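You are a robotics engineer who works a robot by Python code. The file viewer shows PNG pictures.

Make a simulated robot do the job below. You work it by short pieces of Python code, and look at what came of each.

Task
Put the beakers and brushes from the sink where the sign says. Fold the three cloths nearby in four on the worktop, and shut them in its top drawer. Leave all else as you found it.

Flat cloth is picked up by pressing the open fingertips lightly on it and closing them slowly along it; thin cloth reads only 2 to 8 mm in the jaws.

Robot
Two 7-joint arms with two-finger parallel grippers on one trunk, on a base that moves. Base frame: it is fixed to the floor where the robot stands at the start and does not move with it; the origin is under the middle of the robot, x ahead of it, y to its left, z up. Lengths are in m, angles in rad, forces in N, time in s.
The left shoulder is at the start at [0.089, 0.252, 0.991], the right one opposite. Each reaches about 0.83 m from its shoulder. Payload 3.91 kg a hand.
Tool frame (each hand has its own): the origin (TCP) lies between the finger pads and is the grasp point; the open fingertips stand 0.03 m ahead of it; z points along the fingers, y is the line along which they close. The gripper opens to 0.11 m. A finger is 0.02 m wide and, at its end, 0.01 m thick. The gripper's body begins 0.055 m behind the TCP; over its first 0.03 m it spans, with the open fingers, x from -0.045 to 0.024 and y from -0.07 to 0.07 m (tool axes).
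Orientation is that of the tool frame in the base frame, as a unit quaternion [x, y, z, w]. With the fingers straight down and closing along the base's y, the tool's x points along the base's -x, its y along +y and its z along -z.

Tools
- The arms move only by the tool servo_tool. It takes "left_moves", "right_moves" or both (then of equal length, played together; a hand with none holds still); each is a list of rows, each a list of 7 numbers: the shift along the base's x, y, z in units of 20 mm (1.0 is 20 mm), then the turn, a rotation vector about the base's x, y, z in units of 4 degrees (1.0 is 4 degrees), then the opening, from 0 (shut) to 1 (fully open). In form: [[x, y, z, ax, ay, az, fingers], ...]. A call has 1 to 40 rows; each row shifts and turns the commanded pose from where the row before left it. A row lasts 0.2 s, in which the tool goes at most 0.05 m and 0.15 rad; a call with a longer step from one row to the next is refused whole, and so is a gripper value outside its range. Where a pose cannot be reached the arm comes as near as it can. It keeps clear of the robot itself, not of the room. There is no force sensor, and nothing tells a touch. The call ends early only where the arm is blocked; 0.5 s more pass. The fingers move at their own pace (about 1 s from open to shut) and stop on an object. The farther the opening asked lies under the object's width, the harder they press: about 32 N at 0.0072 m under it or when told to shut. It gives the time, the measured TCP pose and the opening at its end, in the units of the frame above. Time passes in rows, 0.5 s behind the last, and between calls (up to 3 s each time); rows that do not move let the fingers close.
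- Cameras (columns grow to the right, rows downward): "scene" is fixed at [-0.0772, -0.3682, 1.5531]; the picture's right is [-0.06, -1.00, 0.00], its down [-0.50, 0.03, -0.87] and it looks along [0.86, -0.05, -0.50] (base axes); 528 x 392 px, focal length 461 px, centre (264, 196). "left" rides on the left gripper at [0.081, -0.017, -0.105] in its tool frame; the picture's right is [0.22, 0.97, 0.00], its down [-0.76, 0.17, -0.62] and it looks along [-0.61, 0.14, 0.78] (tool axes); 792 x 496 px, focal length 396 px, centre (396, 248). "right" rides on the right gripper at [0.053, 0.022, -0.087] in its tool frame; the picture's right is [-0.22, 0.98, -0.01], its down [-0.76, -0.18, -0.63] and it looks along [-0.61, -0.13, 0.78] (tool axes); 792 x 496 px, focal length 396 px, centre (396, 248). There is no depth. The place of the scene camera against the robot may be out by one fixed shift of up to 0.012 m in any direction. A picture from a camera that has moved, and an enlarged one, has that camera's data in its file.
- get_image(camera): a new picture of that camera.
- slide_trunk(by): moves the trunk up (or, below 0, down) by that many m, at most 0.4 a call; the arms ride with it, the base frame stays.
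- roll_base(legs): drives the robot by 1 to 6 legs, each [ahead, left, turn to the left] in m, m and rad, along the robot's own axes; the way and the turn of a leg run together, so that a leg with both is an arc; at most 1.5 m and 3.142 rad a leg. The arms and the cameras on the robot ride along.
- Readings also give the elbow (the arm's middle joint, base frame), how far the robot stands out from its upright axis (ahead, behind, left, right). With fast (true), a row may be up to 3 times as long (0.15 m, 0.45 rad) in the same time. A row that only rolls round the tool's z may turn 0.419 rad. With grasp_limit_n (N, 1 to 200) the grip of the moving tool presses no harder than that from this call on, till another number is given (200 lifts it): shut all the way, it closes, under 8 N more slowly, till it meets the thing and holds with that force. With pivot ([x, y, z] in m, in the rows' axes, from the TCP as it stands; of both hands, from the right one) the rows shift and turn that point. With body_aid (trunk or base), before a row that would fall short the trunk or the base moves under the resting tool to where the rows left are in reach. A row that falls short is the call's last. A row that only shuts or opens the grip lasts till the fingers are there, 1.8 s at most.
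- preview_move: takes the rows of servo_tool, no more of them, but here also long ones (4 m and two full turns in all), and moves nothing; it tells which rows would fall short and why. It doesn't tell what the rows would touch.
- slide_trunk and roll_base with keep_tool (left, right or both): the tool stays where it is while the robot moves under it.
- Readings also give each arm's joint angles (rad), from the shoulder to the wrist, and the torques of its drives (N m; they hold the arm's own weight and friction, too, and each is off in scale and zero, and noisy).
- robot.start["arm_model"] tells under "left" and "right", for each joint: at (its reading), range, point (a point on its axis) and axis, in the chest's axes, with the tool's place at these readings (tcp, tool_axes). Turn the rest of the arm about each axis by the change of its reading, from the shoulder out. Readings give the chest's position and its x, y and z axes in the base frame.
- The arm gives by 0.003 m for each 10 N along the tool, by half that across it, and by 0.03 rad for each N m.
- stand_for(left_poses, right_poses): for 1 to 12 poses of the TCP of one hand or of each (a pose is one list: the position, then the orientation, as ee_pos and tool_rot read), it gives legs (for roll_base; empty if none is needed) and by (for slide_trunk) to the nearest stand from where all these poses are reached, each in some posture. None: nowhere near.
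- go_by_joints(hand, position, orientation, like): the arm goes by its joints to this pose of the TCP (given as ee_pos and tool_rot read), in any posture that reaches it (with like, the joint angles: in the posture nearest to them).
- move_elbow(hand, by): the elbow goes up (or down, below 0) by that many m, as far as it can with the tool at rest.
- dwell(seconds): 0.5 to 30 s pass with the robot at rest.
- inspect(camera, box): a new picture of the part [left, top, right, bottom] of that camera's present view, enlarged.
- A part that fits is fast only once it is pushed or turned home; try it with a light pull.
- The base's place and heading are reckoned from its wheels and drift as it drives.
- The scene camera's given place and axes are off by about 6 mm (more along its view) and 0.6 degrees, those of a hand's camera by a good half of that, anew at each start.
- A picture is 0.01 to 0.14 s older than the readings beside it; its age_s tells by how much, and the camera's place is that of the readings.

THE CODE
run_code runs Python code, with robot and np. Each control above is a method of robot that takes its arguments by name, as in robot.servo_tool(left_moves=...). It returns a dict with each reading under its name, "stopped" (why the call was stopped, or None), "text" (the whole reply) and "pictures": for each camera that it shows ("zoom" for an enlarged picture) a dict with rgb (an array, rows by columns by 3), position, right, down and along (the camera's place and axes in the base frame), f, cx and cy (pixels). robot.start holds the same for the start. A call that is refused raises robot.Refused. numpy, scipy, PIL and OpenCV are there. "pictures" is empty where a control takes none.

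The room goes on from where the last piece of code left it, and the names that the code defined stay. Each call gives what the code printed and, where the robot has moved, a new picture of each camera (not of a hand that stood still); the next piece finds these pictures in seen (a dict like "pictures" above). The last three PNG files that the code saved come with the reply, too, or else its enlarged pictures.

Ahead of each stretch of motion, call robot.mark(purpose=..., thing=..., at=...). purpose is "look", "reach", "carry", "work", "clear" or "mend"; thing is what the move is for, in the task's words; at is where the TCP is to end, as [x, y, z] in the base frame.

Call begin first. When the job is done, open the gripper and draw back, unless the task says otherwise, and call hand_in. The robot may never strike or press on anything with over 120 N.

Request:
begin()

```text
The code runs in /workdir/runs/start0.
t: 0.0
left_ee_pos: [0.5385, 0.0629, 0.9653]
left_tool_rot: [-0.003, 1.0, -0.002, -0.001]
left_opening: 0.1101
left_joint angles: [2.349, 0.3, -1.274, 1.477, -1.454, 1.916, -1.918]
left_joint torques: [19.77, 0.29, 7.74, 0.02, 0.19, -0.21, -0.28]
left_elbow: [0.411, 0.3228, 1.047]
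right_ee_pos: [0.4215, -0.4226, 0.9719]
right_tool_rot: [0.001, 1.0, 0.005, 0.002]
right_opening: 0.1101
right_joint angles: [0.476, 2.002, 0.401, 1.944, 2.056, -1.607, 0.508]
right_joint torques: [8.18, 11.63, 7.58, -2.26, -0.11, -0.01, 0.0]
right_elbow: [0.1399, -0.5491, 1.135]
trunk travel left (down, up): [-0.25, 0.264]
robot x, y, heading: [-0.0015, -0.0011, -0.005]
stands out: [0.58, 0.32, 0.39, 0.63]
chest position: [0.0735, 0.0001, 1.0031]
chest axes: [[0.8068, 0.0, -0.5908], [0.0, 1.0, 0.0], [0.5908, 0.0, 0.8068]]
at 0 s; pictures: scene, right, left
```

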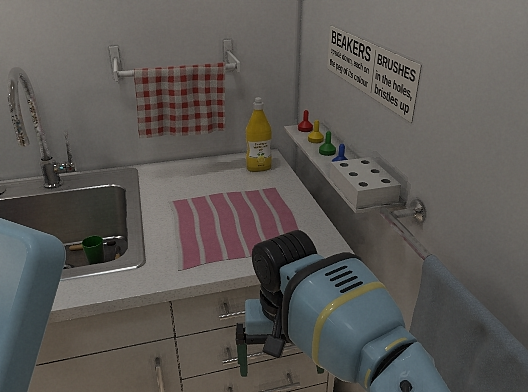

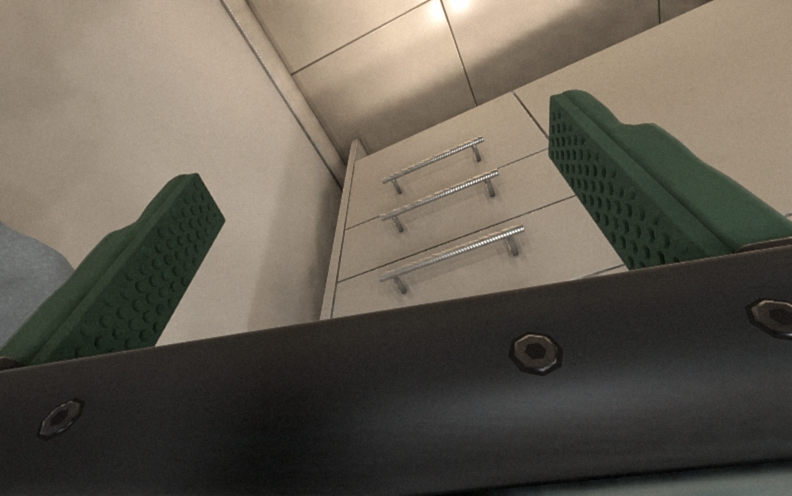

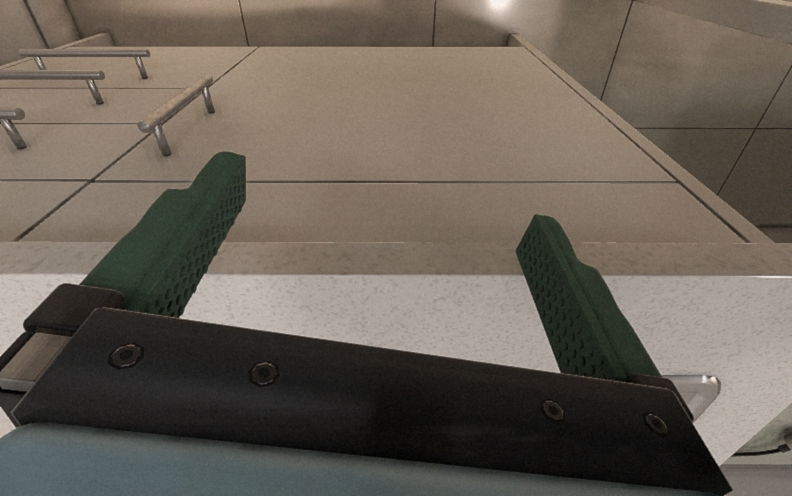

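```python
import json, pickle
from PIL import Image
print({k:(v if k not in('pictures','text') else None) for k,v in robot.start.items()})
for c,p in robot.start['pictures'].items():
    print(c,{k:v for k,v in p.items() if k!='rgb'})
r=robot.inspect(camera='scene',box=[320,15,430,130]); Image.fromarray(r['pictures']['zoom']['rgb']).save('a.png')
print(r['text'])
print({k:v for k,v in r['pictures']['zoom'].items() if k!='rgb'}, r['pictures']['zoom']['rgb'].shape)
r=robot.inspect(camera='scene',box=[275,95,435,235]); Image.fromarray(r['pictures']['zoom']['rgb']).save('b.png')
r=robot.inspect(camera='scene',box=[0,160,160,290]); Image.fromarray(r['pictures']['zoom']['rgb']).save('c.png')
```

```text
{'stopped': None, 'text': None, 't': 0.0, 'left_ee_pos': [0.5385, 0.0629, 0.9653], 'left_tool_rot': [-0.003, 1.0, -0.002, -0.001], 'left_opening': 0.1101, 'left_joint angles': [2.349, 0.3, -1.274, 1.477, -1.454, 1.916, -1.918], 'left_joint torques': [19.77, 0.29, 7.74, 0.02, 0.19, -0.21, -0.28], 'left_elbow': [0.411, 0.3228, 1.047], 'right_ee_pos': [0.4215, -0.4226, 0.9719], 'right_tool_rot': [0.001, 1.0, 0.005, 0.002], 'right_opening': 0.1101, 'right_joint angles': [0.476, 2.002, 0.401, 1.944, 2.056, -1.607, 0.508], 'right_joint torques': [8.18, 11.63, 7.58, -2.26, -0.11, -0.01, 0.0], 'right_elbow': [0.1399, -0.5491, 1.135], 'trunk travel left (down, up)': [-0.25, 0.264], 'robot x, y, heading': [-0.0015, -0.0011, -0.005], 'stands out': [0.58, 0.32, 0.39, 0.63], 'chest position': [0.0735, 0.0001, 1.0031], 'chest axes': [[0.8068, 0.0, -0.5908], [0.0, 1.0, 0.0], [0.5908, 0.0, 0.8068]], 'pictures': None, 'arm_model': {'left': {'at': [2.34852, 0.29985, -1.27444, 1.47585, -1.45421, 1.91637, -1.91847], 'range': [[-1.15192, 2.96706], [-0.40143, 2.56563], [-2.56563, 2.56563], [0.03491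, 2.51327], [-2.86234, 2.86234], [-2.00713, 2.00713], [-3.00197, 3.00197]], 'point': [[0.02, 0.182, 0.0], [0.02, 0.252, 0.0], [0.088, 0.2815, 0.0669], [0.2464, 0.3229, 0.2353], [0.2728, 0.2476, 0.3001], [0.2855, 0.0635, 0.3979], [0.3179, 0.0633, 0.3535]], 'axis': [[0.0, -1.0, 0.0], [-0.7016, 0.0, 0.7126], [-0.6808, -0.2954, -0.6703], [0.7325, -0.2791, -0.6209], [-0.0609, 0.8816, -0.4681], [0.7587, 0.3456, 0.5522], [-0.5897, 0.0039, 0.8076]], 'slides': [False, False, False, False, False, False, False], 'tcp': [0.3975, 0.0627, 0.2445], 'tool_axes': [[-0.8077, -0.0052, -0.5896], [-0.0019, 1.0, -0.0062], [0.5897, -0.0039, -0.8076]]}, 'right': {'at': [0.4763, 2.00172, 0.4023, 1.94447, 2.05652, -1.60692, 0.50702], 'range': [[-1.15192, 2.96706], [-0.40143, 2.56563], [-2.56563, 2.56563], [0.03491, 2.51327], [-2.86234, 2.86234], [-2.00713, 2.00713], [-3.00197, 3.00197]], 'point': [[0.02, -0.182, 0.0], [0.02, -0.252, 0.0], [0.0009, -0.3427, 0.0371], [-0.0241, -0.5495, 0.1457], [0.0445, -0.5255, 0.2183], [0.1865, -0.4244, 0.3336], [0.2191, -0.4239, 0.2893]], 'axis': [[0.0, -1.0, 0.0], [-0.8887, 0.0, -0.4584], [-0.1915, -0.9086, 0.3712], [-0.7313, 0.3843, 0.5636], [0.6794, 0.4839, 0.5516], [0.3951, -0.8747, 0.2807], [0.5934, 0.0098, -0.8048]], 'slides': [False, False, False, False, False, False, False], 'tcp': [0.2992, -0.4226, 0.1806], 'tool_axes': [[-0.8049, 0.0012, -0.5934], [-0.0049, 1.0, 0.0086], [0.5934, 0.0098, -0.8048]]}}}
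scene {'position': array([-0.0772, -0.3682,  1.5531]), 'right': array([-0.0563, -0.9984,  0.    ]), 'down': array([-0.5008,  0.0282, -0.8651]), 'along': array([ 0.8637, -0.0487, -0.5016]), 'f': 460.8, 'cx': 264.0, 'cy': 196.0, 'age_s': 0.1}
right {'position': array([ 0.3678, -0.4025,  1.059 ]), 'right': array([0.2231, 0.9747, 0.0162]), 'down': array([ 0.7563, -0.1835,  0.628 ]), 'along': array([ 0.6151, -0.1279, -0.778 ]), 'f': 395.8, 'cx': 396.0, 'cy': 248.0, 'age_s': 0.108}
left {'position': array([0.4584, 0.0453, 1.0711]), 'right': array([-0.2265,  0.974 , -0.0042]), 'down': array([0.7636, 0.1803, 0.6199]), 'along': array([ 0.6046,  0.1372, -0.7846]), 'f': 395.8, 'cx': 396.0, 'cy': 248.0, 'age_s': 0.102}
3.41 times; it has an f, cx and cy of its own
{'position': array([-0.0772, -0.3682,  1.5531]), 'right': array([-0.0563, -0.9984,  0.    ]), 'down': array([-0.5008,  0.0282, -0.8651]), 'along': array([ 0.8637, -0.0487, -0.5016]), 'f': 1570.8, 'cx': -114.4, 'cy': 617.0, 'age_s': 0.1} (392, 528, 3)
at 0 s; pictures: a.png, b.png, c.png
```

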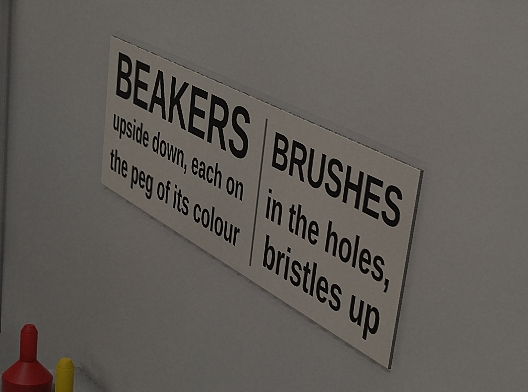

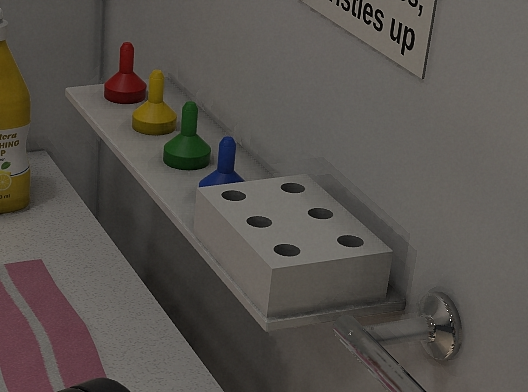

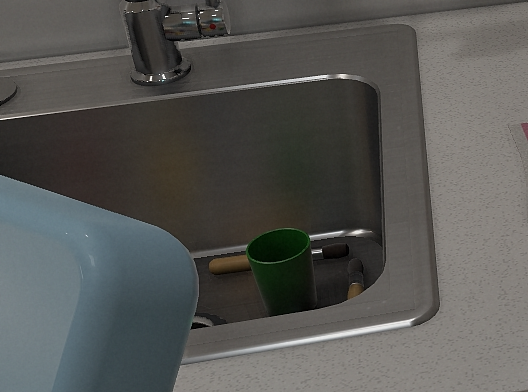

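```python
def Z(cam,box,fn):
    r=robot.inspect(camera=cam,box=box); p=r['pictures']['zoom']; Image.fromarray(p['rgb']).resize((p['rgb'].shape[1]*2,p['rgb'].shape[0]*2),Image.LANCZOS).save(fn); return p
z1=Z('scene',[90,25,290,175],'a.png')
z2=Z('scene',[150,160,370,310],'b.png')
z3=Z('scene',[330,180,528,392],'c.png')
```

```text
at 0 s; pictures: a.png, b.png, c.png
```

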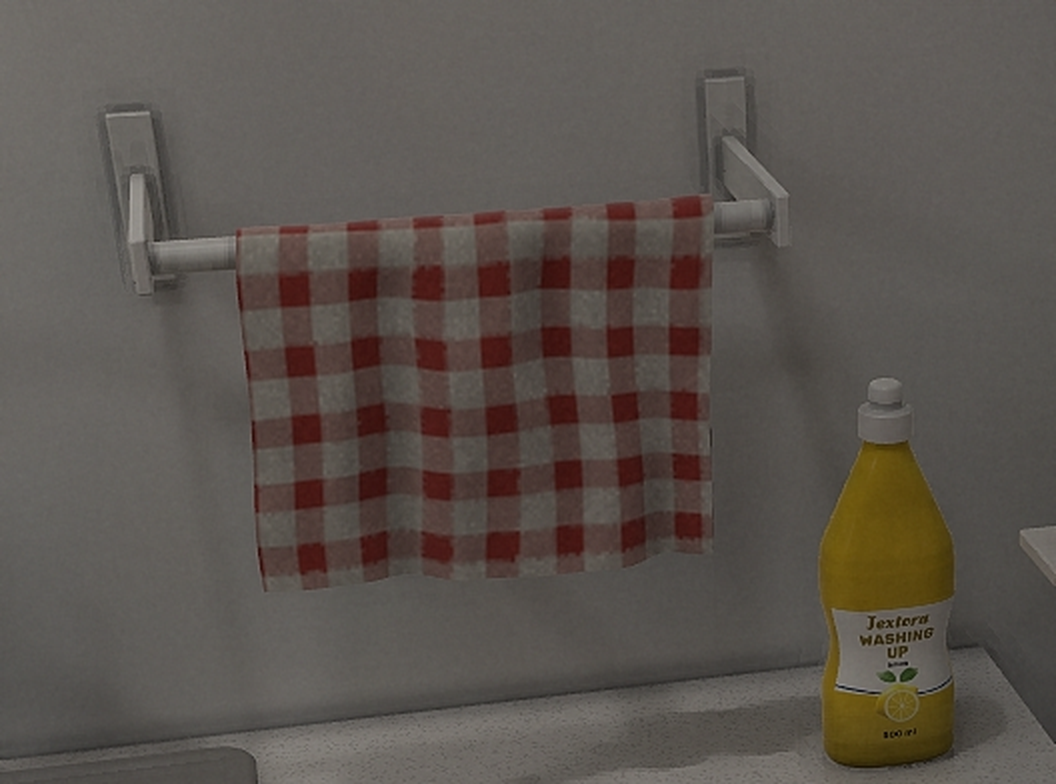

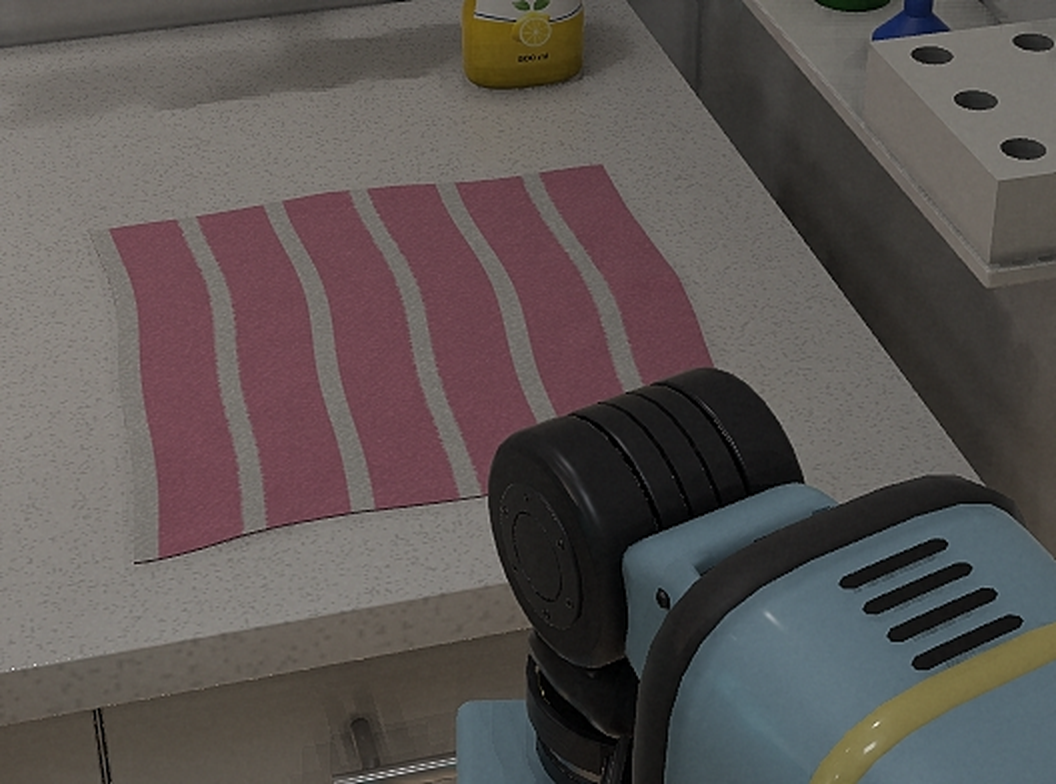

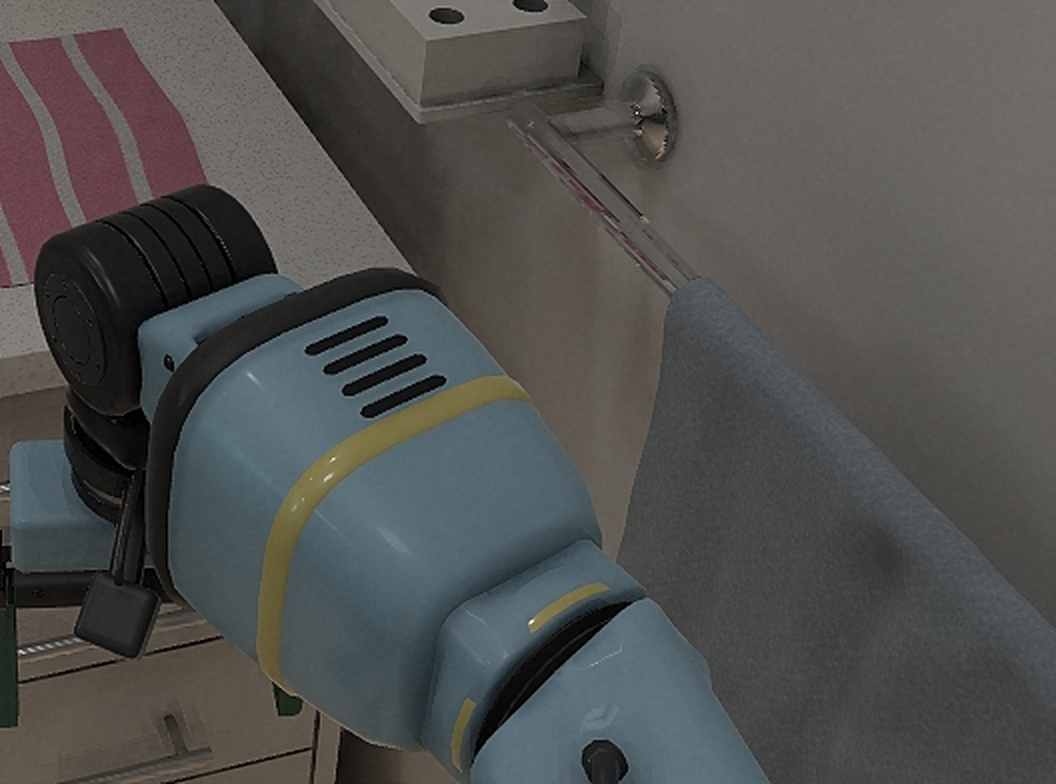

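```python
from scipy.spatial.transform import Rotation as R
import cv2
S0=robot.start['pictures']
def ray(p,u,v):
    d=p['along']+p['right']*(u-p['cx'])/p['f']+p['down']*(v-p['cy'])/p['f']
    return np.array(p['position'],float),d/np.linalg.norm(d)
def hit(p,u,v,val,ax=2):
    o,d=ray(p,u,v); return o+d*(val-o[ax])/d[ax]
def tri(*obs):
    A=np.zeros((3,3));b=np.zeros(3);rs=[]
    for p,u,v in obs:
        o,d=ray(p,u,v);M=np.eye(3)-np.outer(d,d);A+=M;b+=M@o;rs.append((o,M))
    x=np.linalg.solve(A,b)
    return x.round(4),[round(float(np.linalg.norm(M@(x-o))),4) for o,M in rs]
def proj(p,X):
    d=np.array(X,float)-p['position'];z=d@p['along']
    return np.array([p['cx']+p['f']*(d@p['right'])/z,p['cy']+p['f']*(d@p['down'])/z])
def crop(p,box,fn,s=4,grid=None,gain=1.0):
    a=np.clip(p['rgb'].astype(float)*gain,0,255).astype(np.uint8)
    im=Image.fromarray(a).crop(box); im=im.resize((im.width*s,im.height*s),Image.BICUBIC)
    a=np.array(im)
    if grid:
        for u in range((box[0]//grid+1)*grid,box[2],grid):
            x=int((u-box[0])*s); cv2.line(a,(x,0),(x,8),(255,255,0),1); cv2.putText(a,str(u),(x+1,20),0,0.4,(255,255,0),1)
        for v in range((box[1]//grid+1)*grid,box[3],grid):
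            y=int((v-box[1])*s); cv2.line(a,(0,y),(8,y),(255,255,0),1); cv2.putText(a,str(v),(10,y+4),0,0.4,(255,255,0),1)
    Image.fromarray(a).save(fn)
z4=Z('scene',[140,280,340,392],'a.png')
crop(S0['right'],(320,80,650,330),'b.png',3,20)
crop(S0['left'],(0,20,300,290),'c.png',3,20)
print({k:v for k,v in z4.items() if k!='rgb'})
```

```text
{'position': array([-0.0772, -0.3682,  1.5531]), 'right': array([-0.0563, -0.9984,  0.    ]), 'down': array([-0.5008,  0.0282, -0.8651]), 'along': array([ 0.8637, -0.0487, -0.5016]), 'f': 1216.5, 'cx': 327.4, 'cy': -125.4, 'age_s': 0.1}
at 0 s; pictures: a.png, b.png, c.png
```

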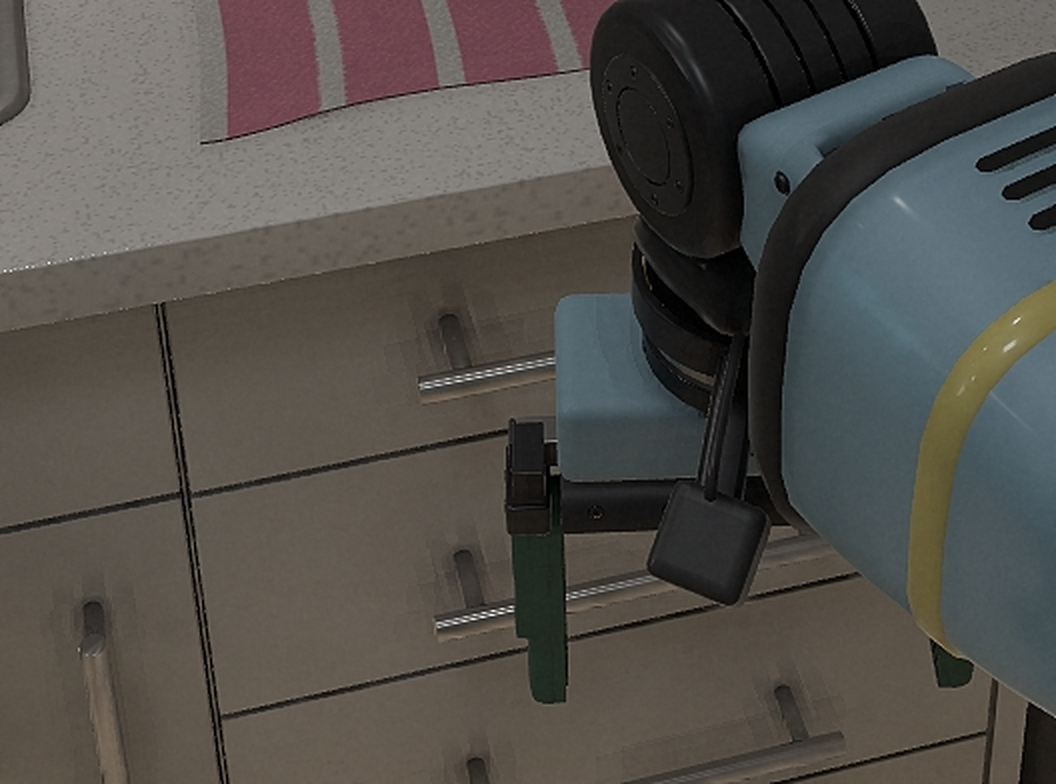

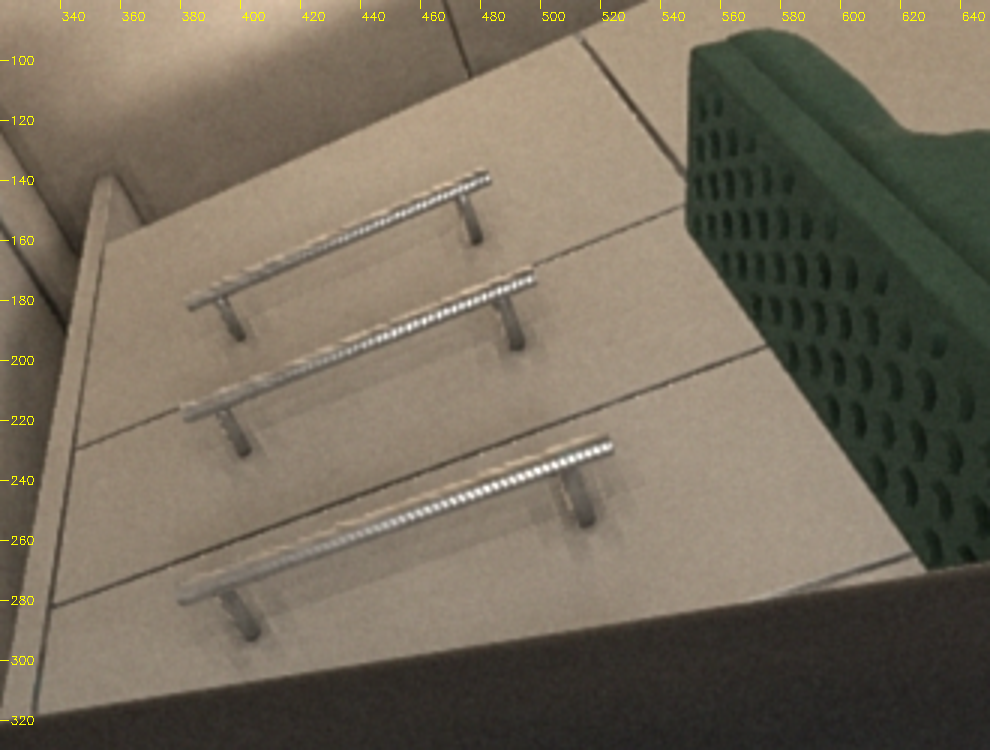

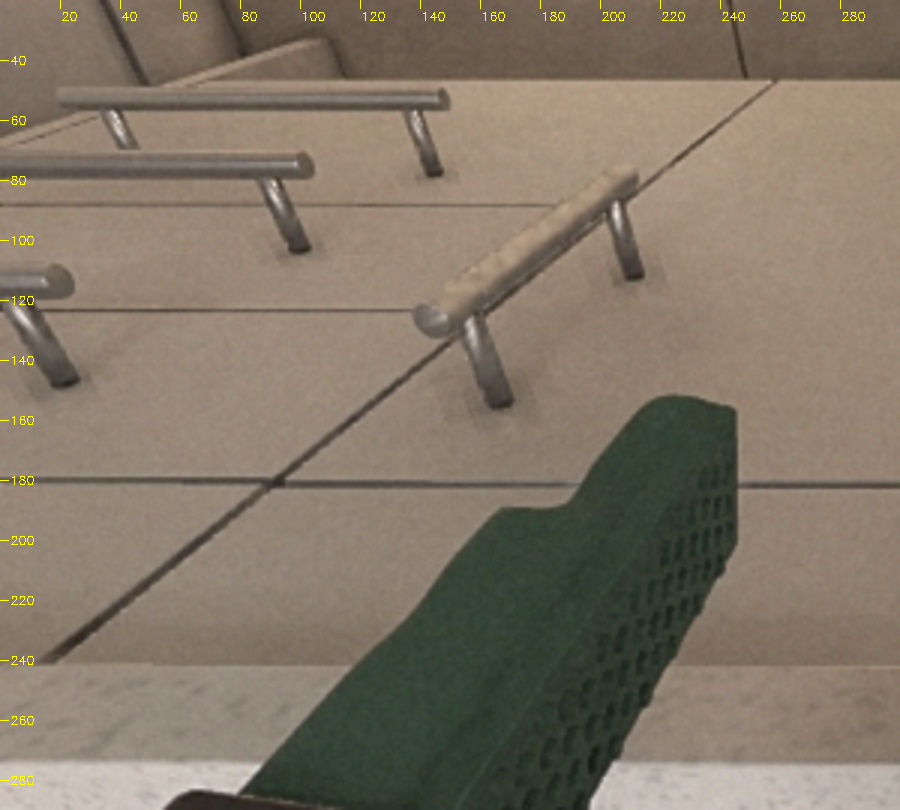

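```python
L0,R0,C0=S0['left'],S0['right'],S0['scene']
print('junction',tri((z4,93,247),(L0,92,181)))
print('doorhandle',tri((z4,46.5,324),(L0,143,126)))
print('h2 left end',tri((z4,218,314.5),(L0,21,114),(R0,523,228)))
print('h2 left end LR',tri((L0,21,114),(R0,523,228)))
print('h3 left end LR',tri((L0,102,75),(R0,498,173)))
print('h4 left end LR',tri((L0,148,53),(R0,483,139)))
print('h4 right end LR',tri((L0,20,52),(R0,383,182)))
print('h3 right end', tri((z4,421,371),(R0,381,218)))
print('h2 post', tri((z4,231,278),(L0,21,148),(R0,516,254)))
print('bottom corner',tri((L0,259,47),(R0,513,92)))
```

```text
junction (array([ 0.7082, -0.2036,  0.7239]), [0.0038, 0.0038])
doorhandle (array([ 0.6574, -0.166 ,  0.6867]), [0.0039, 0.0039])
h2 left end (array([ 0.69  , -0.3086,  0.6546]), [0.0071, 0.0036, 0.0043])
h2 left end LR (array([ 0.6907, -0.3061,  0.6595]), [0.0007, 0.0007])
h3 left end LR (array([ 0.6904, -0.3062,  0.5149]), [0.0, 0.0])
h4 left end LR (array([ 0.6896, -0.306 ,  0.391 ]), [0.0004, 0.0004])
h4 right end LR (array([ 0.732 , -0.5002,  0.3939]), [0.0013, 0.0013])
h3 right end (array([ 0.7996, -0.521 ,  0.4094]), [0.0002, 0.0002])
h2 post (array([ 0.73  , -0.3196,  0.6569]), [0.0075, 0.0043, 0.0043])
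bottom corner (array([ 0.7047, -0.1972,  0.1585]), [0.0009, 0.0009])
at 0 s; pictures: none, as the robot has not moved
```

```python
def plane(p,a,b):
    o,d1=ray(p,*a);_,d2=ray(p,*b);n=np.cross(d1,d2);n/=np.linalg.norm(n);return n,n@o
def line2(P1,P2,y=-0.2):
    d=np.cross(P1[0],P2[0]);d/=np.linalg.norm(d)
    x=np.linalg.solve(np.array([P1[0],P2[0],[0,1,0]]),[P1[1],P2[1],y]);return x.round(4),d.round(4)
for a,b in [((0,272.5),(790,276.5)),((0,241),(750,242.5)),((0,180),(680,182.5)),((100,46.5),(520,46.5))]:
    n,_=plane(L0,a,b); d=np.cross(n,[0,0,1]); print(np.degrees(np.arctan2(d[0],-d[1]))%180)
n,_=plane(z4,(0,135),(300,84)); d=np.cross(n,[0,0,1]); print('scene',np.degrees(np.arctan2(d[0],-d[1]))%180)
print('top edge',line2(plane(L0,(0,272.5),(790,276.5)),plane(z4,(0,135),(300,84))))
print('bottom edge',line2(plane(L0,(0,241),(750,242.5)),plane(z4,(0,165.5),(316,108))))
crop(L0,(600,200,792,496),'a.png',3,20)
```

```text
12.91866163440952
13.13108542628823
12.986408998412582
13.139479993264656
scene 11.489813901909429
top edge (array([ 0.6998, -0.2   ,  0.8717]), array([-0.3051,  0.9476,  0.0944]))
bottom edge (array([ 0.6916, -0.2   ,  0.8471]), array([-0.2667,  0.9623,  0.0537]))
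at 0 s; pictures: a.png
```

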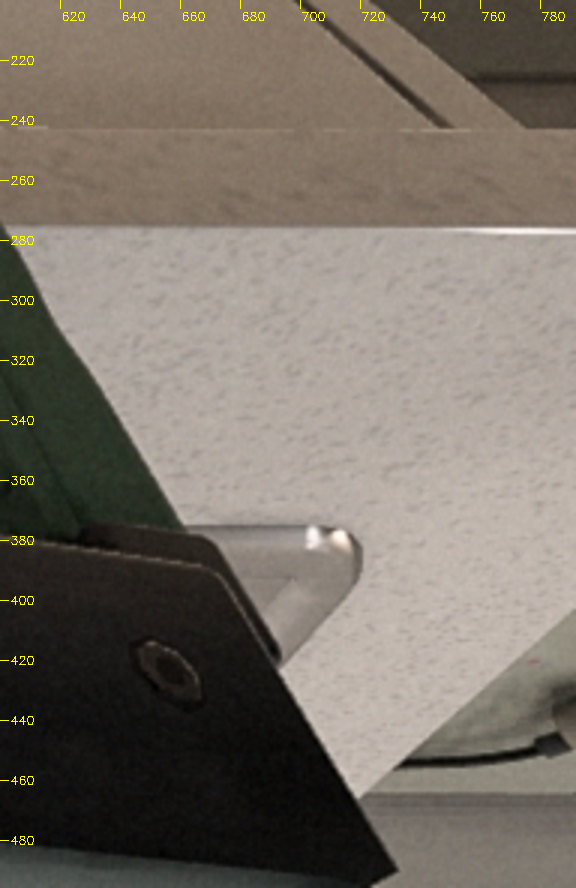

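```python
TH=np.radians(12.7)
RF=R.from_euler('z',TH).as_matrix()
def F(x): return (RF.T@np.array(x,float)).round(4)
def B(x): return RF@np.array(x,float)
def hitF(p,u,v,val,ax=2):
    o,d=ray(p,u,v);o=RF.T@o;d=RF.T@d; return (o+d*(val-o[ax])/d[ax]).round(4)
for H in (0.86,0.88,0.90):
    print(H,'edge L',hitF(L0,400,274.5,H),'edge S',hitF(z4,0,135,H),hitF(z4,300,84,H))
H=0.88
for n,(u,v) in dict(pinkBL=(168.5,201.5),pinkBR=(275,187),pinkFL=(177.5,271),backR=(278,148),backL=(100,169),rightedge=(352,252),sinkFR=(145,266),sinkBR=(137,168),bowlFR=(128,258),bowlBR=(125,185),bottle=(259,168),tap=(53,185)).items():
    print(n,hitF(C0,u,v,H))
print('sink FL',hitF(L0,722,376,H),'left end',hitF(L0,792,403,H),hitF(L0,720,466,H))
print('cam',F(C0['position']))
print(F([0.5385, 0.0629, 0.9653]),F([0.4215, -0.4226, 0.9719]))
print('h2',F([ 0.6907, -0.3061,  0.6595]),F([0.732 , -0.5002,  0.3939]))
```

```text
0.86 edge L [ 0.6482 -0.0533  0.86  ] edge S [ 0.6536 -0.2909  0.86  ] [ 0.6482 -0.5468  0.86  ]
0.88 edge L [ 0.6301 -0.0536  0.88  ] edge S [ 0.6302 -0.2924  0.88  ] [ 0.625  -0.5409  0.88  ]
0.9 edge L [ 0.612  -0.0539  0.9   ] edge S [ 0.6069 -0.2939  0.9   ] [ 0.6018 -0.535   0.9   ]
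pinkBL [ 1.0047 -0.3902  0.88  ]
pinkBR [ 1.0029 -0.7075  0.88  ]
pinkFL [ 0.6871 -0.3784  0.88  ]
backR [ 1.273  -0.8018  0.88  ]
backL [ 1.2735 -0.1977  0.88  ]
rightedge [ 0.6434 -0.7907  0.88  ]
sinkFR [ 0.7257 -0.3084  0.88  ]
sinkBR [ 1.248  -0.3133  0.88  ]
bowlFR [ 0.7673 -0.2715  0.88  ]
bowlBR [ 1.1399 -0.2731  0.88  ]
bottle [ 1.1391 -0.695   0.88  ]
tap [ 1.1999 -0.0628  0.88  ]
sink FL [0.7395 0.2124 0.88  ] left end [0.7793 0.295  0.88  ] [0.9049 0.296  0.88  ]
cam [-0.1563 -0.3422  1.5531]
[ 0.5392 -0.057   0.9653] [ 0.3183 -0.5049  0.9719]
h2 [ 0.6065 -0.4505  0.6595] [ 0.6041 -0.6489  0.3939]
at 0 s; pictures: none, as the robot has not moved
```

```python
def mosaic(cam='scene',k=4):
    base=robot.get_image(camera=cam)['pictures'][cam]
    Hh,W=base['rgb'].shape[:2]
    out=np.zeros((Hh*k,W*k,3),np.uint8)
    for i in range(k):
        for j in range(k):
            box=[W*j/k,Hh*i/k,W*(j+1)/k,Hh*(i+1)/k]
            z=robot.inspect(camera=cam,box=[int(round(b)) for b in box])['pictures']['zoom']
            s=base['f']*k/z['f']
            M=np.array([[s,0,base['cx']*k-s*z['cx']+0.5*s-0.5],[0,s,base['cy']*k-s*z['cy']+0.5*s-0.5]])
            w=cv2.warpAffine(z['rgb'],M,(W*k,Hh*k)); m=cv2.warpAffine(np.ones(z['rgb'].shape[:2],np.uint8),M,(W*k,Hh*k),flags=cv2.INTER_NEAREST)
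            out[m>0]=w[m>0]
    p=dict(base);p['rgb']=out;p['f']=base['f']*k;p['cx']=base['cx']*k;p['cy']=base['cy']*k
    return p
M0=mosaic()
pickle.dump((M0,S0),open('m0.pkl','wb'))
crop(M0,(1100,380,1760,960),'a.png',2,40,1.5)
crop(M0,(1500,780,2112,1568),'b.png',1,50,1.7)
AM=robot.start['arm_model']
def fk(h,q):
    m=AM[h];Rr=np.eye(3);t=np.zeros(3);pts=[];axs=[]
    for i in range(7):
        p=np.array(m['point'][i]);a=np.array(m['axis'][i]);a=a/np.linalg.norm(a)
        pts.append(Rr@p+t);axs.append(Rr@a)
        Ri=R.from_rotvec(a*(q[i]-m['at'][i])).as_matrix()
        t=t+Rr@(p-Ri@p);Rr=Rr@Ri
    return Rr@np.array(m['tcp'])+t,Rr@np.array(m['tool_axes']).T,np.array(pts),np.array(axs)
for h in('left','right'):
    print(h,np.round(fk(h,np.zeros(7))[2],3).tolist(),np.round(fk(h,np.zeros(7))[3],2).tolist(),fk(h,np.zeros(7))[0].round(3),fk(h,np.zeros(7))[1].round(2))
qd=(R.from_euler('z',TH)*R.from_quat([0,1,0,0])).as_quat()
for a in (0.8,0.9,1.0,1.1,1.2):
    for z in (0.75,1.0):
        r=robot.stand_for(left_poses=[list(B([a,-0.05,z]))+list(qd)]); print(a,z,r['text'])
```

```text
left [[0.02, 0.182, 0.0], [0.02, 0.252, 0.0], [0.02, 0.252, -0.1], [0.05, 0.252, -0.333], [0.02, 0.252, -0.431], [0.02, 0.252, -0.64], [0.02, 0.252, -0.695]] [[0.0, -1.0, 0.0], [1.0, 0.0, -0.0], [0.0, -0.0, 1.0], [0.0, -1.0, -0.0], [0.0, -0.0, 1.0], [0.0, -1.0, -0.0], [0.0, 0.0, 1.0]] [ 0.02   0.252 -0.83 ] [[-1. -0. -0.]
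 [-0.  1. -0.]
 [ 0. -0. -1.]]
right [[0.02, -0.182, 0.0], [0.02, -0.252, 0.0], [0.02, -0.252, -0.1], [0.05, -0.252, -0.333], [0.02, -0.252, -0.431], [0.02, -0.252, -0.64], [0.02, -0.252, -0.695]] [[0.0, -1.0, 0.0], [-1.0, 0.0, 0.0], [-0.0, 0.0, -1.0], [-0.0, -1.0, -0.0], [-0.0, 0.0, -1.0], [-0.0, -1.0, -0.0], [-0.0, 0.0, -1.0]] [ 0.02  -0.252 -0.83 ] [[-1.  0. -0.]
 [ 0.  1.  0.]
 [ 0.  0. -1.]]
0.8 0.75 legs: [[0.225, 0.0, 0.0]]
by: 0.0
0.8 1.0 legs: [[0.225, -0.075, 0.0]]
by: 0.0
0.9 0.75 legs: [[0.3, 0.0, 0.0]]
by: 0.0
0.9 1.0 legs: [[0.375, 0.0, 0.0]]
by: 0.0
1.0 0.75 legs: [[0.375, -0.075, 0.0]]
by: 0.0
1.0 1.0 legs: [[0.375, 0.0, 0.0], [0.0, 0.0, -0.262]]
by: 0.0
1.1 0.75 legs: [[0.375, -0.075, 0.0], [0.0, 0.0, -0.524]]
by: 0.0
1.1 1.0 legs: [[0.45, -0.225, 0.0], [0.0, 0.0, -0.524]]
by: 0.1
1.2 0.75 legs: [[0.375, 0.0, 0.0], [0.0, 0.0, -1.047]]
by: 0.0
1.2 1.0 legs: [[0.375, 0.075, 0.0], [0.0, 0.0, -1.047]]
by: 0.1
at 0 s; pictures: scene, a.png, b.png
```

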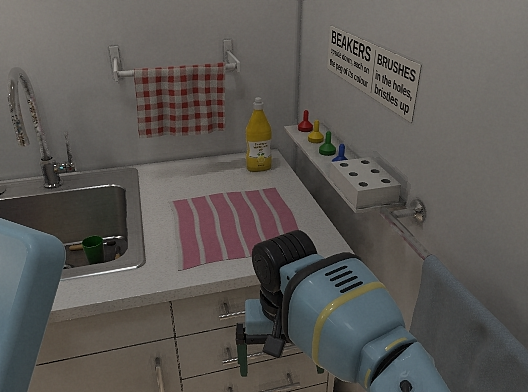

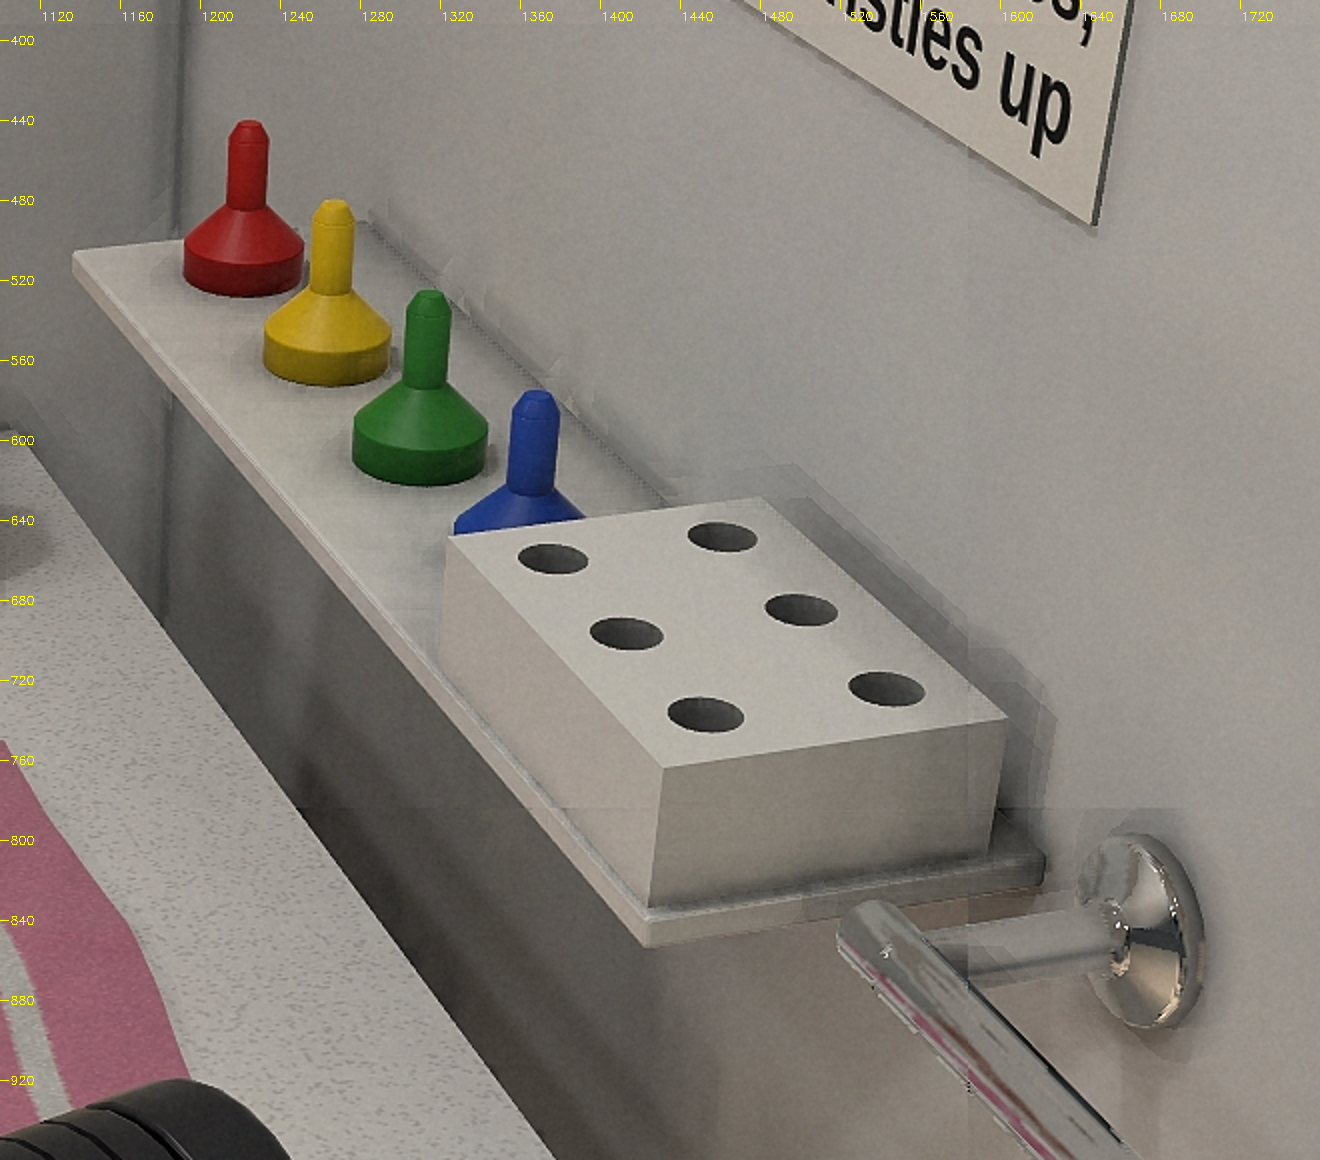

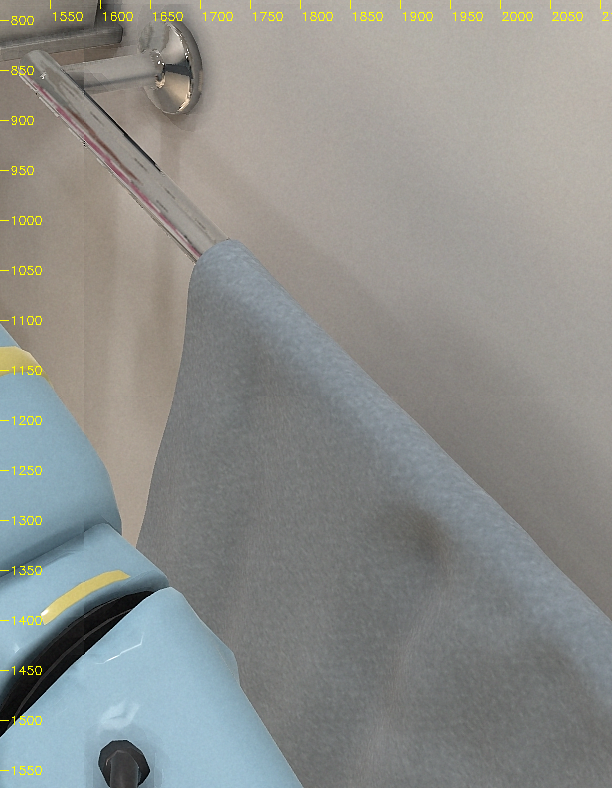

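```python
crop(R0,(0,0,400,380),'a.png',3,20,1.2)
for a in (1.275,1.29,1.31): print('corner',a,hitF(M0,1188,480,a,0),hitF(M0,1182,690,a,0))
print('floor line',hitF(R0,245,0,0),hitF(R0,345,160,0))
print('left floor',hitF(L0,650,0,0),hitF(L0,792,32,0))
crop(M0,(0,120,1120,820),'b.png',1,50,1.5)
```

```text
corner 1.275 [ 1.275  -0.8702  0.977 ] [ 1.275  -0.8721  0.7715]
corner 1.29 [ 1.29   -0.8757  0.971 ] [ 1.29   -0.8777  0.7633]
corner 1.31 [ 1.31   -0.8831  0.963 ] [ 1.31   -0.8851  0.7524]
floor line [ 0.2435 -0.8221  0.    ] [ 0.6862 -0.8183  0.    ]
left floor [0.5701 0.5243 0.    ] [0.6329 0.8909 0.    ]
at 0 s; pictures: a.png, b.png
```

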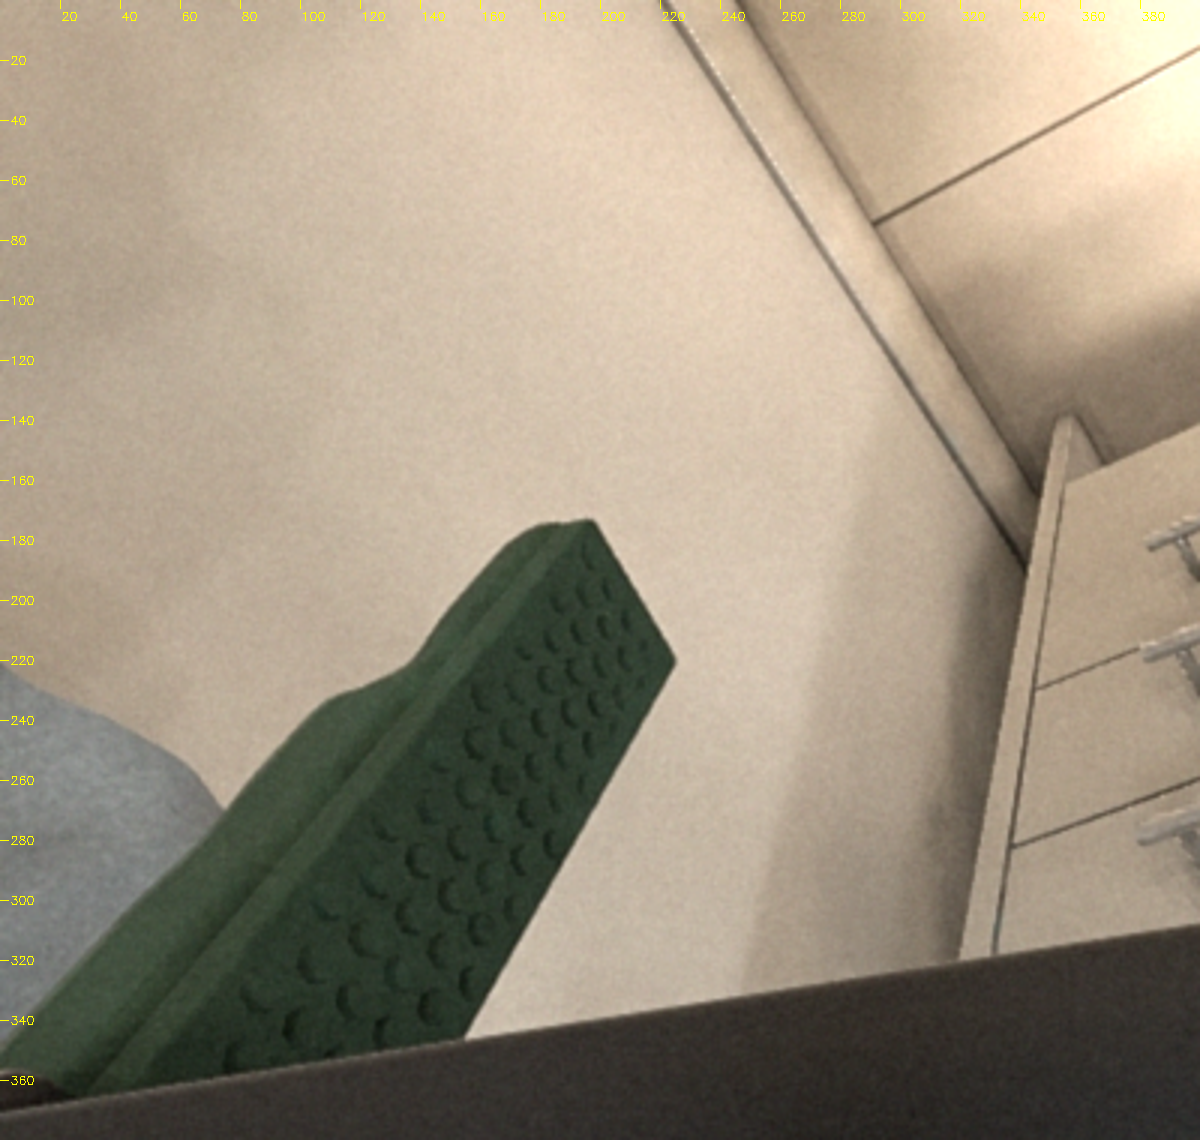

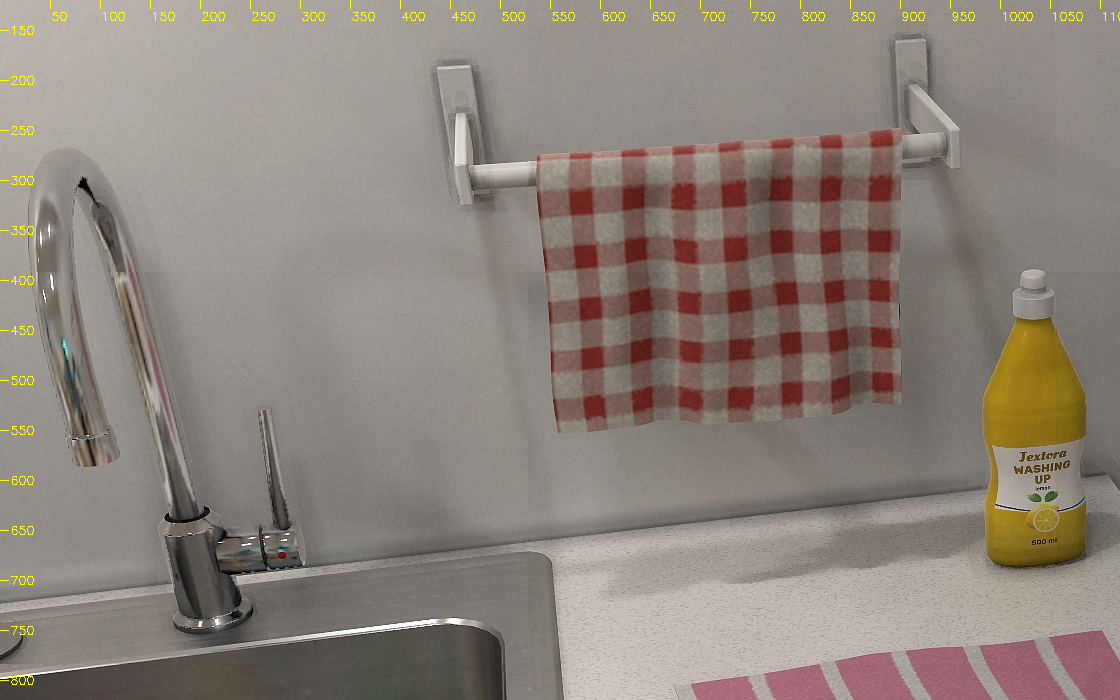

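```python
for W in(-0.85,-0.87):
    b=hitF(M0,1622,808,W,1); zs=b[2]
    print('W',W,'shelf back near',b,'back far',hitF(M0,1283,492,zs),'front near',hitF(M0,1423,834,zs),'front far',hitF(M0,1137,506,zs))
    print(' pegs',[hitF(M0,u,v,zs).tolist() for u,v in[(1222,517),(1264,560),(1310,609)]])
    pg=hitF(M0,1310,609,zs); print(' green top',hitF(M0,1314,528,pg[0],0),'dia',np.linalg.norm(hitF(M0,1276,609,zs)-hitF(M0,1344,609,zs)))
    c=hitF(M0,1424,832,zs); t=hitF(M0,1432,764,c[0],0);print(' block top',t)
    print(' holes',[hitF(M0,u,v,t[2]).tolist() for u,v in[(1453,737),(1413,697),(1376,659),(1543,724),(1500,685),(1461,648)]],np.linalg.norm(hitF(M0,1434,737,t[2])-hitF(M0,1472,737,t[2])))
    rb=hitF(M0,1672,845,W,1);print(' rail base',rb,'rail end',hitF(M0,1540,845,rb[2]),'cloth start',hitF(M0,1720,1035,rb[2]),hitF(M0,2112,1440,rb[2]))
print('back rail plates',hitF(M0,458,245,1.28,0),hitF(M0,912,218,1.28,0))
zz=hitF(M0,458,245,1.28,0)[2]
print('rail ends',hitF(M0,470,297,zz),hitF(M0,945,263,zz))
aa=hitF(M0,470,297,zz)[0]-0.012
print('cloth',[hitF(M0,u,v,aa,0).tolist() for u,v in[(538,276),(900,248),(556,552),(902,523)]])
print('tap', hitF(M0,95,580,-0.063,1),hitF(M0,70,270,-0.063,1), 'lever',hitF(M0,265,530,1.2,0))
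print('bottle top',hitF(M0,1033,392,1.15,0))
print('cab right',hitF(R0,353,138,0))
```

```text
W -0.85 shelf back near [ 0.5528 -0.85    1.0626] back far [ 1.0203 -0.8503  1.0626] front near [ 0.5576 -0.7394  1.0626] front far [ 1.0234 -0.7393  1.0626]
 pegs [[0.987, -0.7905, 1.0626], [0.9071, -0.7909, 1.0626], [0.8258, -0.79, 1.0626]]
 green top [ 0.8258 -0.7886  1.1177] dia 0.043144988121449276
 block top [ 0.5592 -0.7407  1.1023]
 holes [[0.5817, -0.7634, 1.1023], [0.6279, -0.763, 1.1023], [0.6752, -0.7632, 1.1023], [0.5817, -0.8144, 1.1023], [0.6279, -0.8141, 1.1023], [0.6749, -0.8147, 1.1023]] 0.019340372281835817
 rail base [ 0.5073 -0.85    1.0673] rail end [ 0.5253 -0.7869  1.0673] cloth start [ 0.3671 -0.7854  1.0673] [ 0.1456 -0.7859  1.0673]
W -0.87 shelf back near [ 0.5807 -0.87    1.0432] back far [ 1.0669 -0.8704  1.0432] front near [ 0.5858 -0.7551  1.0432] front far [ 1.0701 -0.755   1.0432]
 pegs [[1.0322, -0.8083, 1.0432], [0.9492, -0.8086, 1.0432], [0.8647, -0.8078, 1.0432]]
 green top [ 0.8647 -0.8063  1.1005] dia 0.04482075412127737
 block top [ 0.5875 -0.7565  1.0844]
 holes [[0.6111, -0.7801, 1.0844], [0.659, -0.7798, 1.0844], [0.7082, -0.78, 1.0844], [0.611, -0.8332, 1.0844], [0.659, -0.8328, 1.0844], [0.7079, -0.8335, 1.0844]] 0.02016457289406348
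 rail base [ 0.5334 -0.87    1.0481] rail end [ 0.5522 -0.8045  1.0481] cloth start [ 0.3878 -0.8029  1.0481] [ 0.1575 -0.8034  1.0481]
back rail plates [ 1.28   -0.2958  1.2168] [ 1.28   -0.6355  1.2147]
rail ends [ 1.1328 -0.3028  1.2168] [ 1.132  -0.6279  1.2168]
cloth [[1.1208, -0.3484, 1.2305], [1.1208, -0.5937, 1.2323], [1.1208, -0.3341, 1.0345], [1.1208, -0.5864, 1.0286]]
tap [ 0.9981 -0.063   1.0975] [ 1.1462 -0.063   1.2485] lever [ 1.2    -0.1336  1.0427]
bottle top [ 1.15   -0.6969  1.1107]
cab right [ 0.6378 -0.7643  0.    ]
at 0 s; pictures: none, as the robot has not moved
```

```python
r=robot.preview_move(right_moves=[[5,8,5,0,0,0,1]]); print(r)
r=robot.preview_move(left_moves=[[15,0,5,0,0,0,1]]); print(r)
r=robot.preview_move(left_moves=[[5,0,25,0,0,0,1]]); print(r)
print('blue low edge',hitF(R0,0,220,-0.78,1),hitF(R0,60,257,-0.78,1),hitF(R0,75,272,-0.78,1))
print('green rim',hitF(M0,369,964,0.80),hitF(M0,369,964,0.82))
crop(M0,(200,860,520,1100),'a.png',4,20,2.0)
crop(L0,(690,380,792,496),'b.png',8,20,1.0)
```

```text
{'stopped': None, 'text': 'every row is in reach', 'every row is in reach': '', 'pictures': {}}
{'stopped': None, 'text': 'left hand would fall short: row 1 (row 1: the arm is stretched; short by 0.181 m and 0.0 rad; no clear posture reaches the last pose from here; it does with the base 0.3 m ahead and 0.0 to the left; with body_aid the robot looks for a place from which the rows are in reach)', 'left hand would fall short': 'row 1 (row 1: the arm is stretched; short by 0.181 m and 0.0 rad; no clear posture reaches the last pose from here; it does with the base 0.3 m ahead and 0.0 to the left; with body_aid the robot looks for a place from which the rows are in reach)', 'pictures': {}}
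{'stopped': None, 'text': 'left hand would fall short: row 1 (row 1: joint 1, 6 at its end (1 is at the shoulder); short by 0.306 m and 0.0 rad; no clear posture reaches the last pose from here; with body_aid the robot looks for a place from which the rows are in reach)', 'left hand would fall short': 'row 1 (row 1: joint 1, 6 at its end (1 is at the shoulder); short by 0.306 m and 0.0 rad; no clear posture reaches the last pose from here; with body_aid the robot looks for a place from which the rows are in reach)', 'pictures': {}}
blue low edge [ 0.2947 -0.78    0.8331] [ 0.3359 -0.78    0.8284] [ 0.3502 -0.78    0.831 ]
green rim [ 0.9836 -0.1694  0.8   ] [ 0.9533 -0.174   0.82  ]
at 0 s; pictures: scene, a.png, b.png
```

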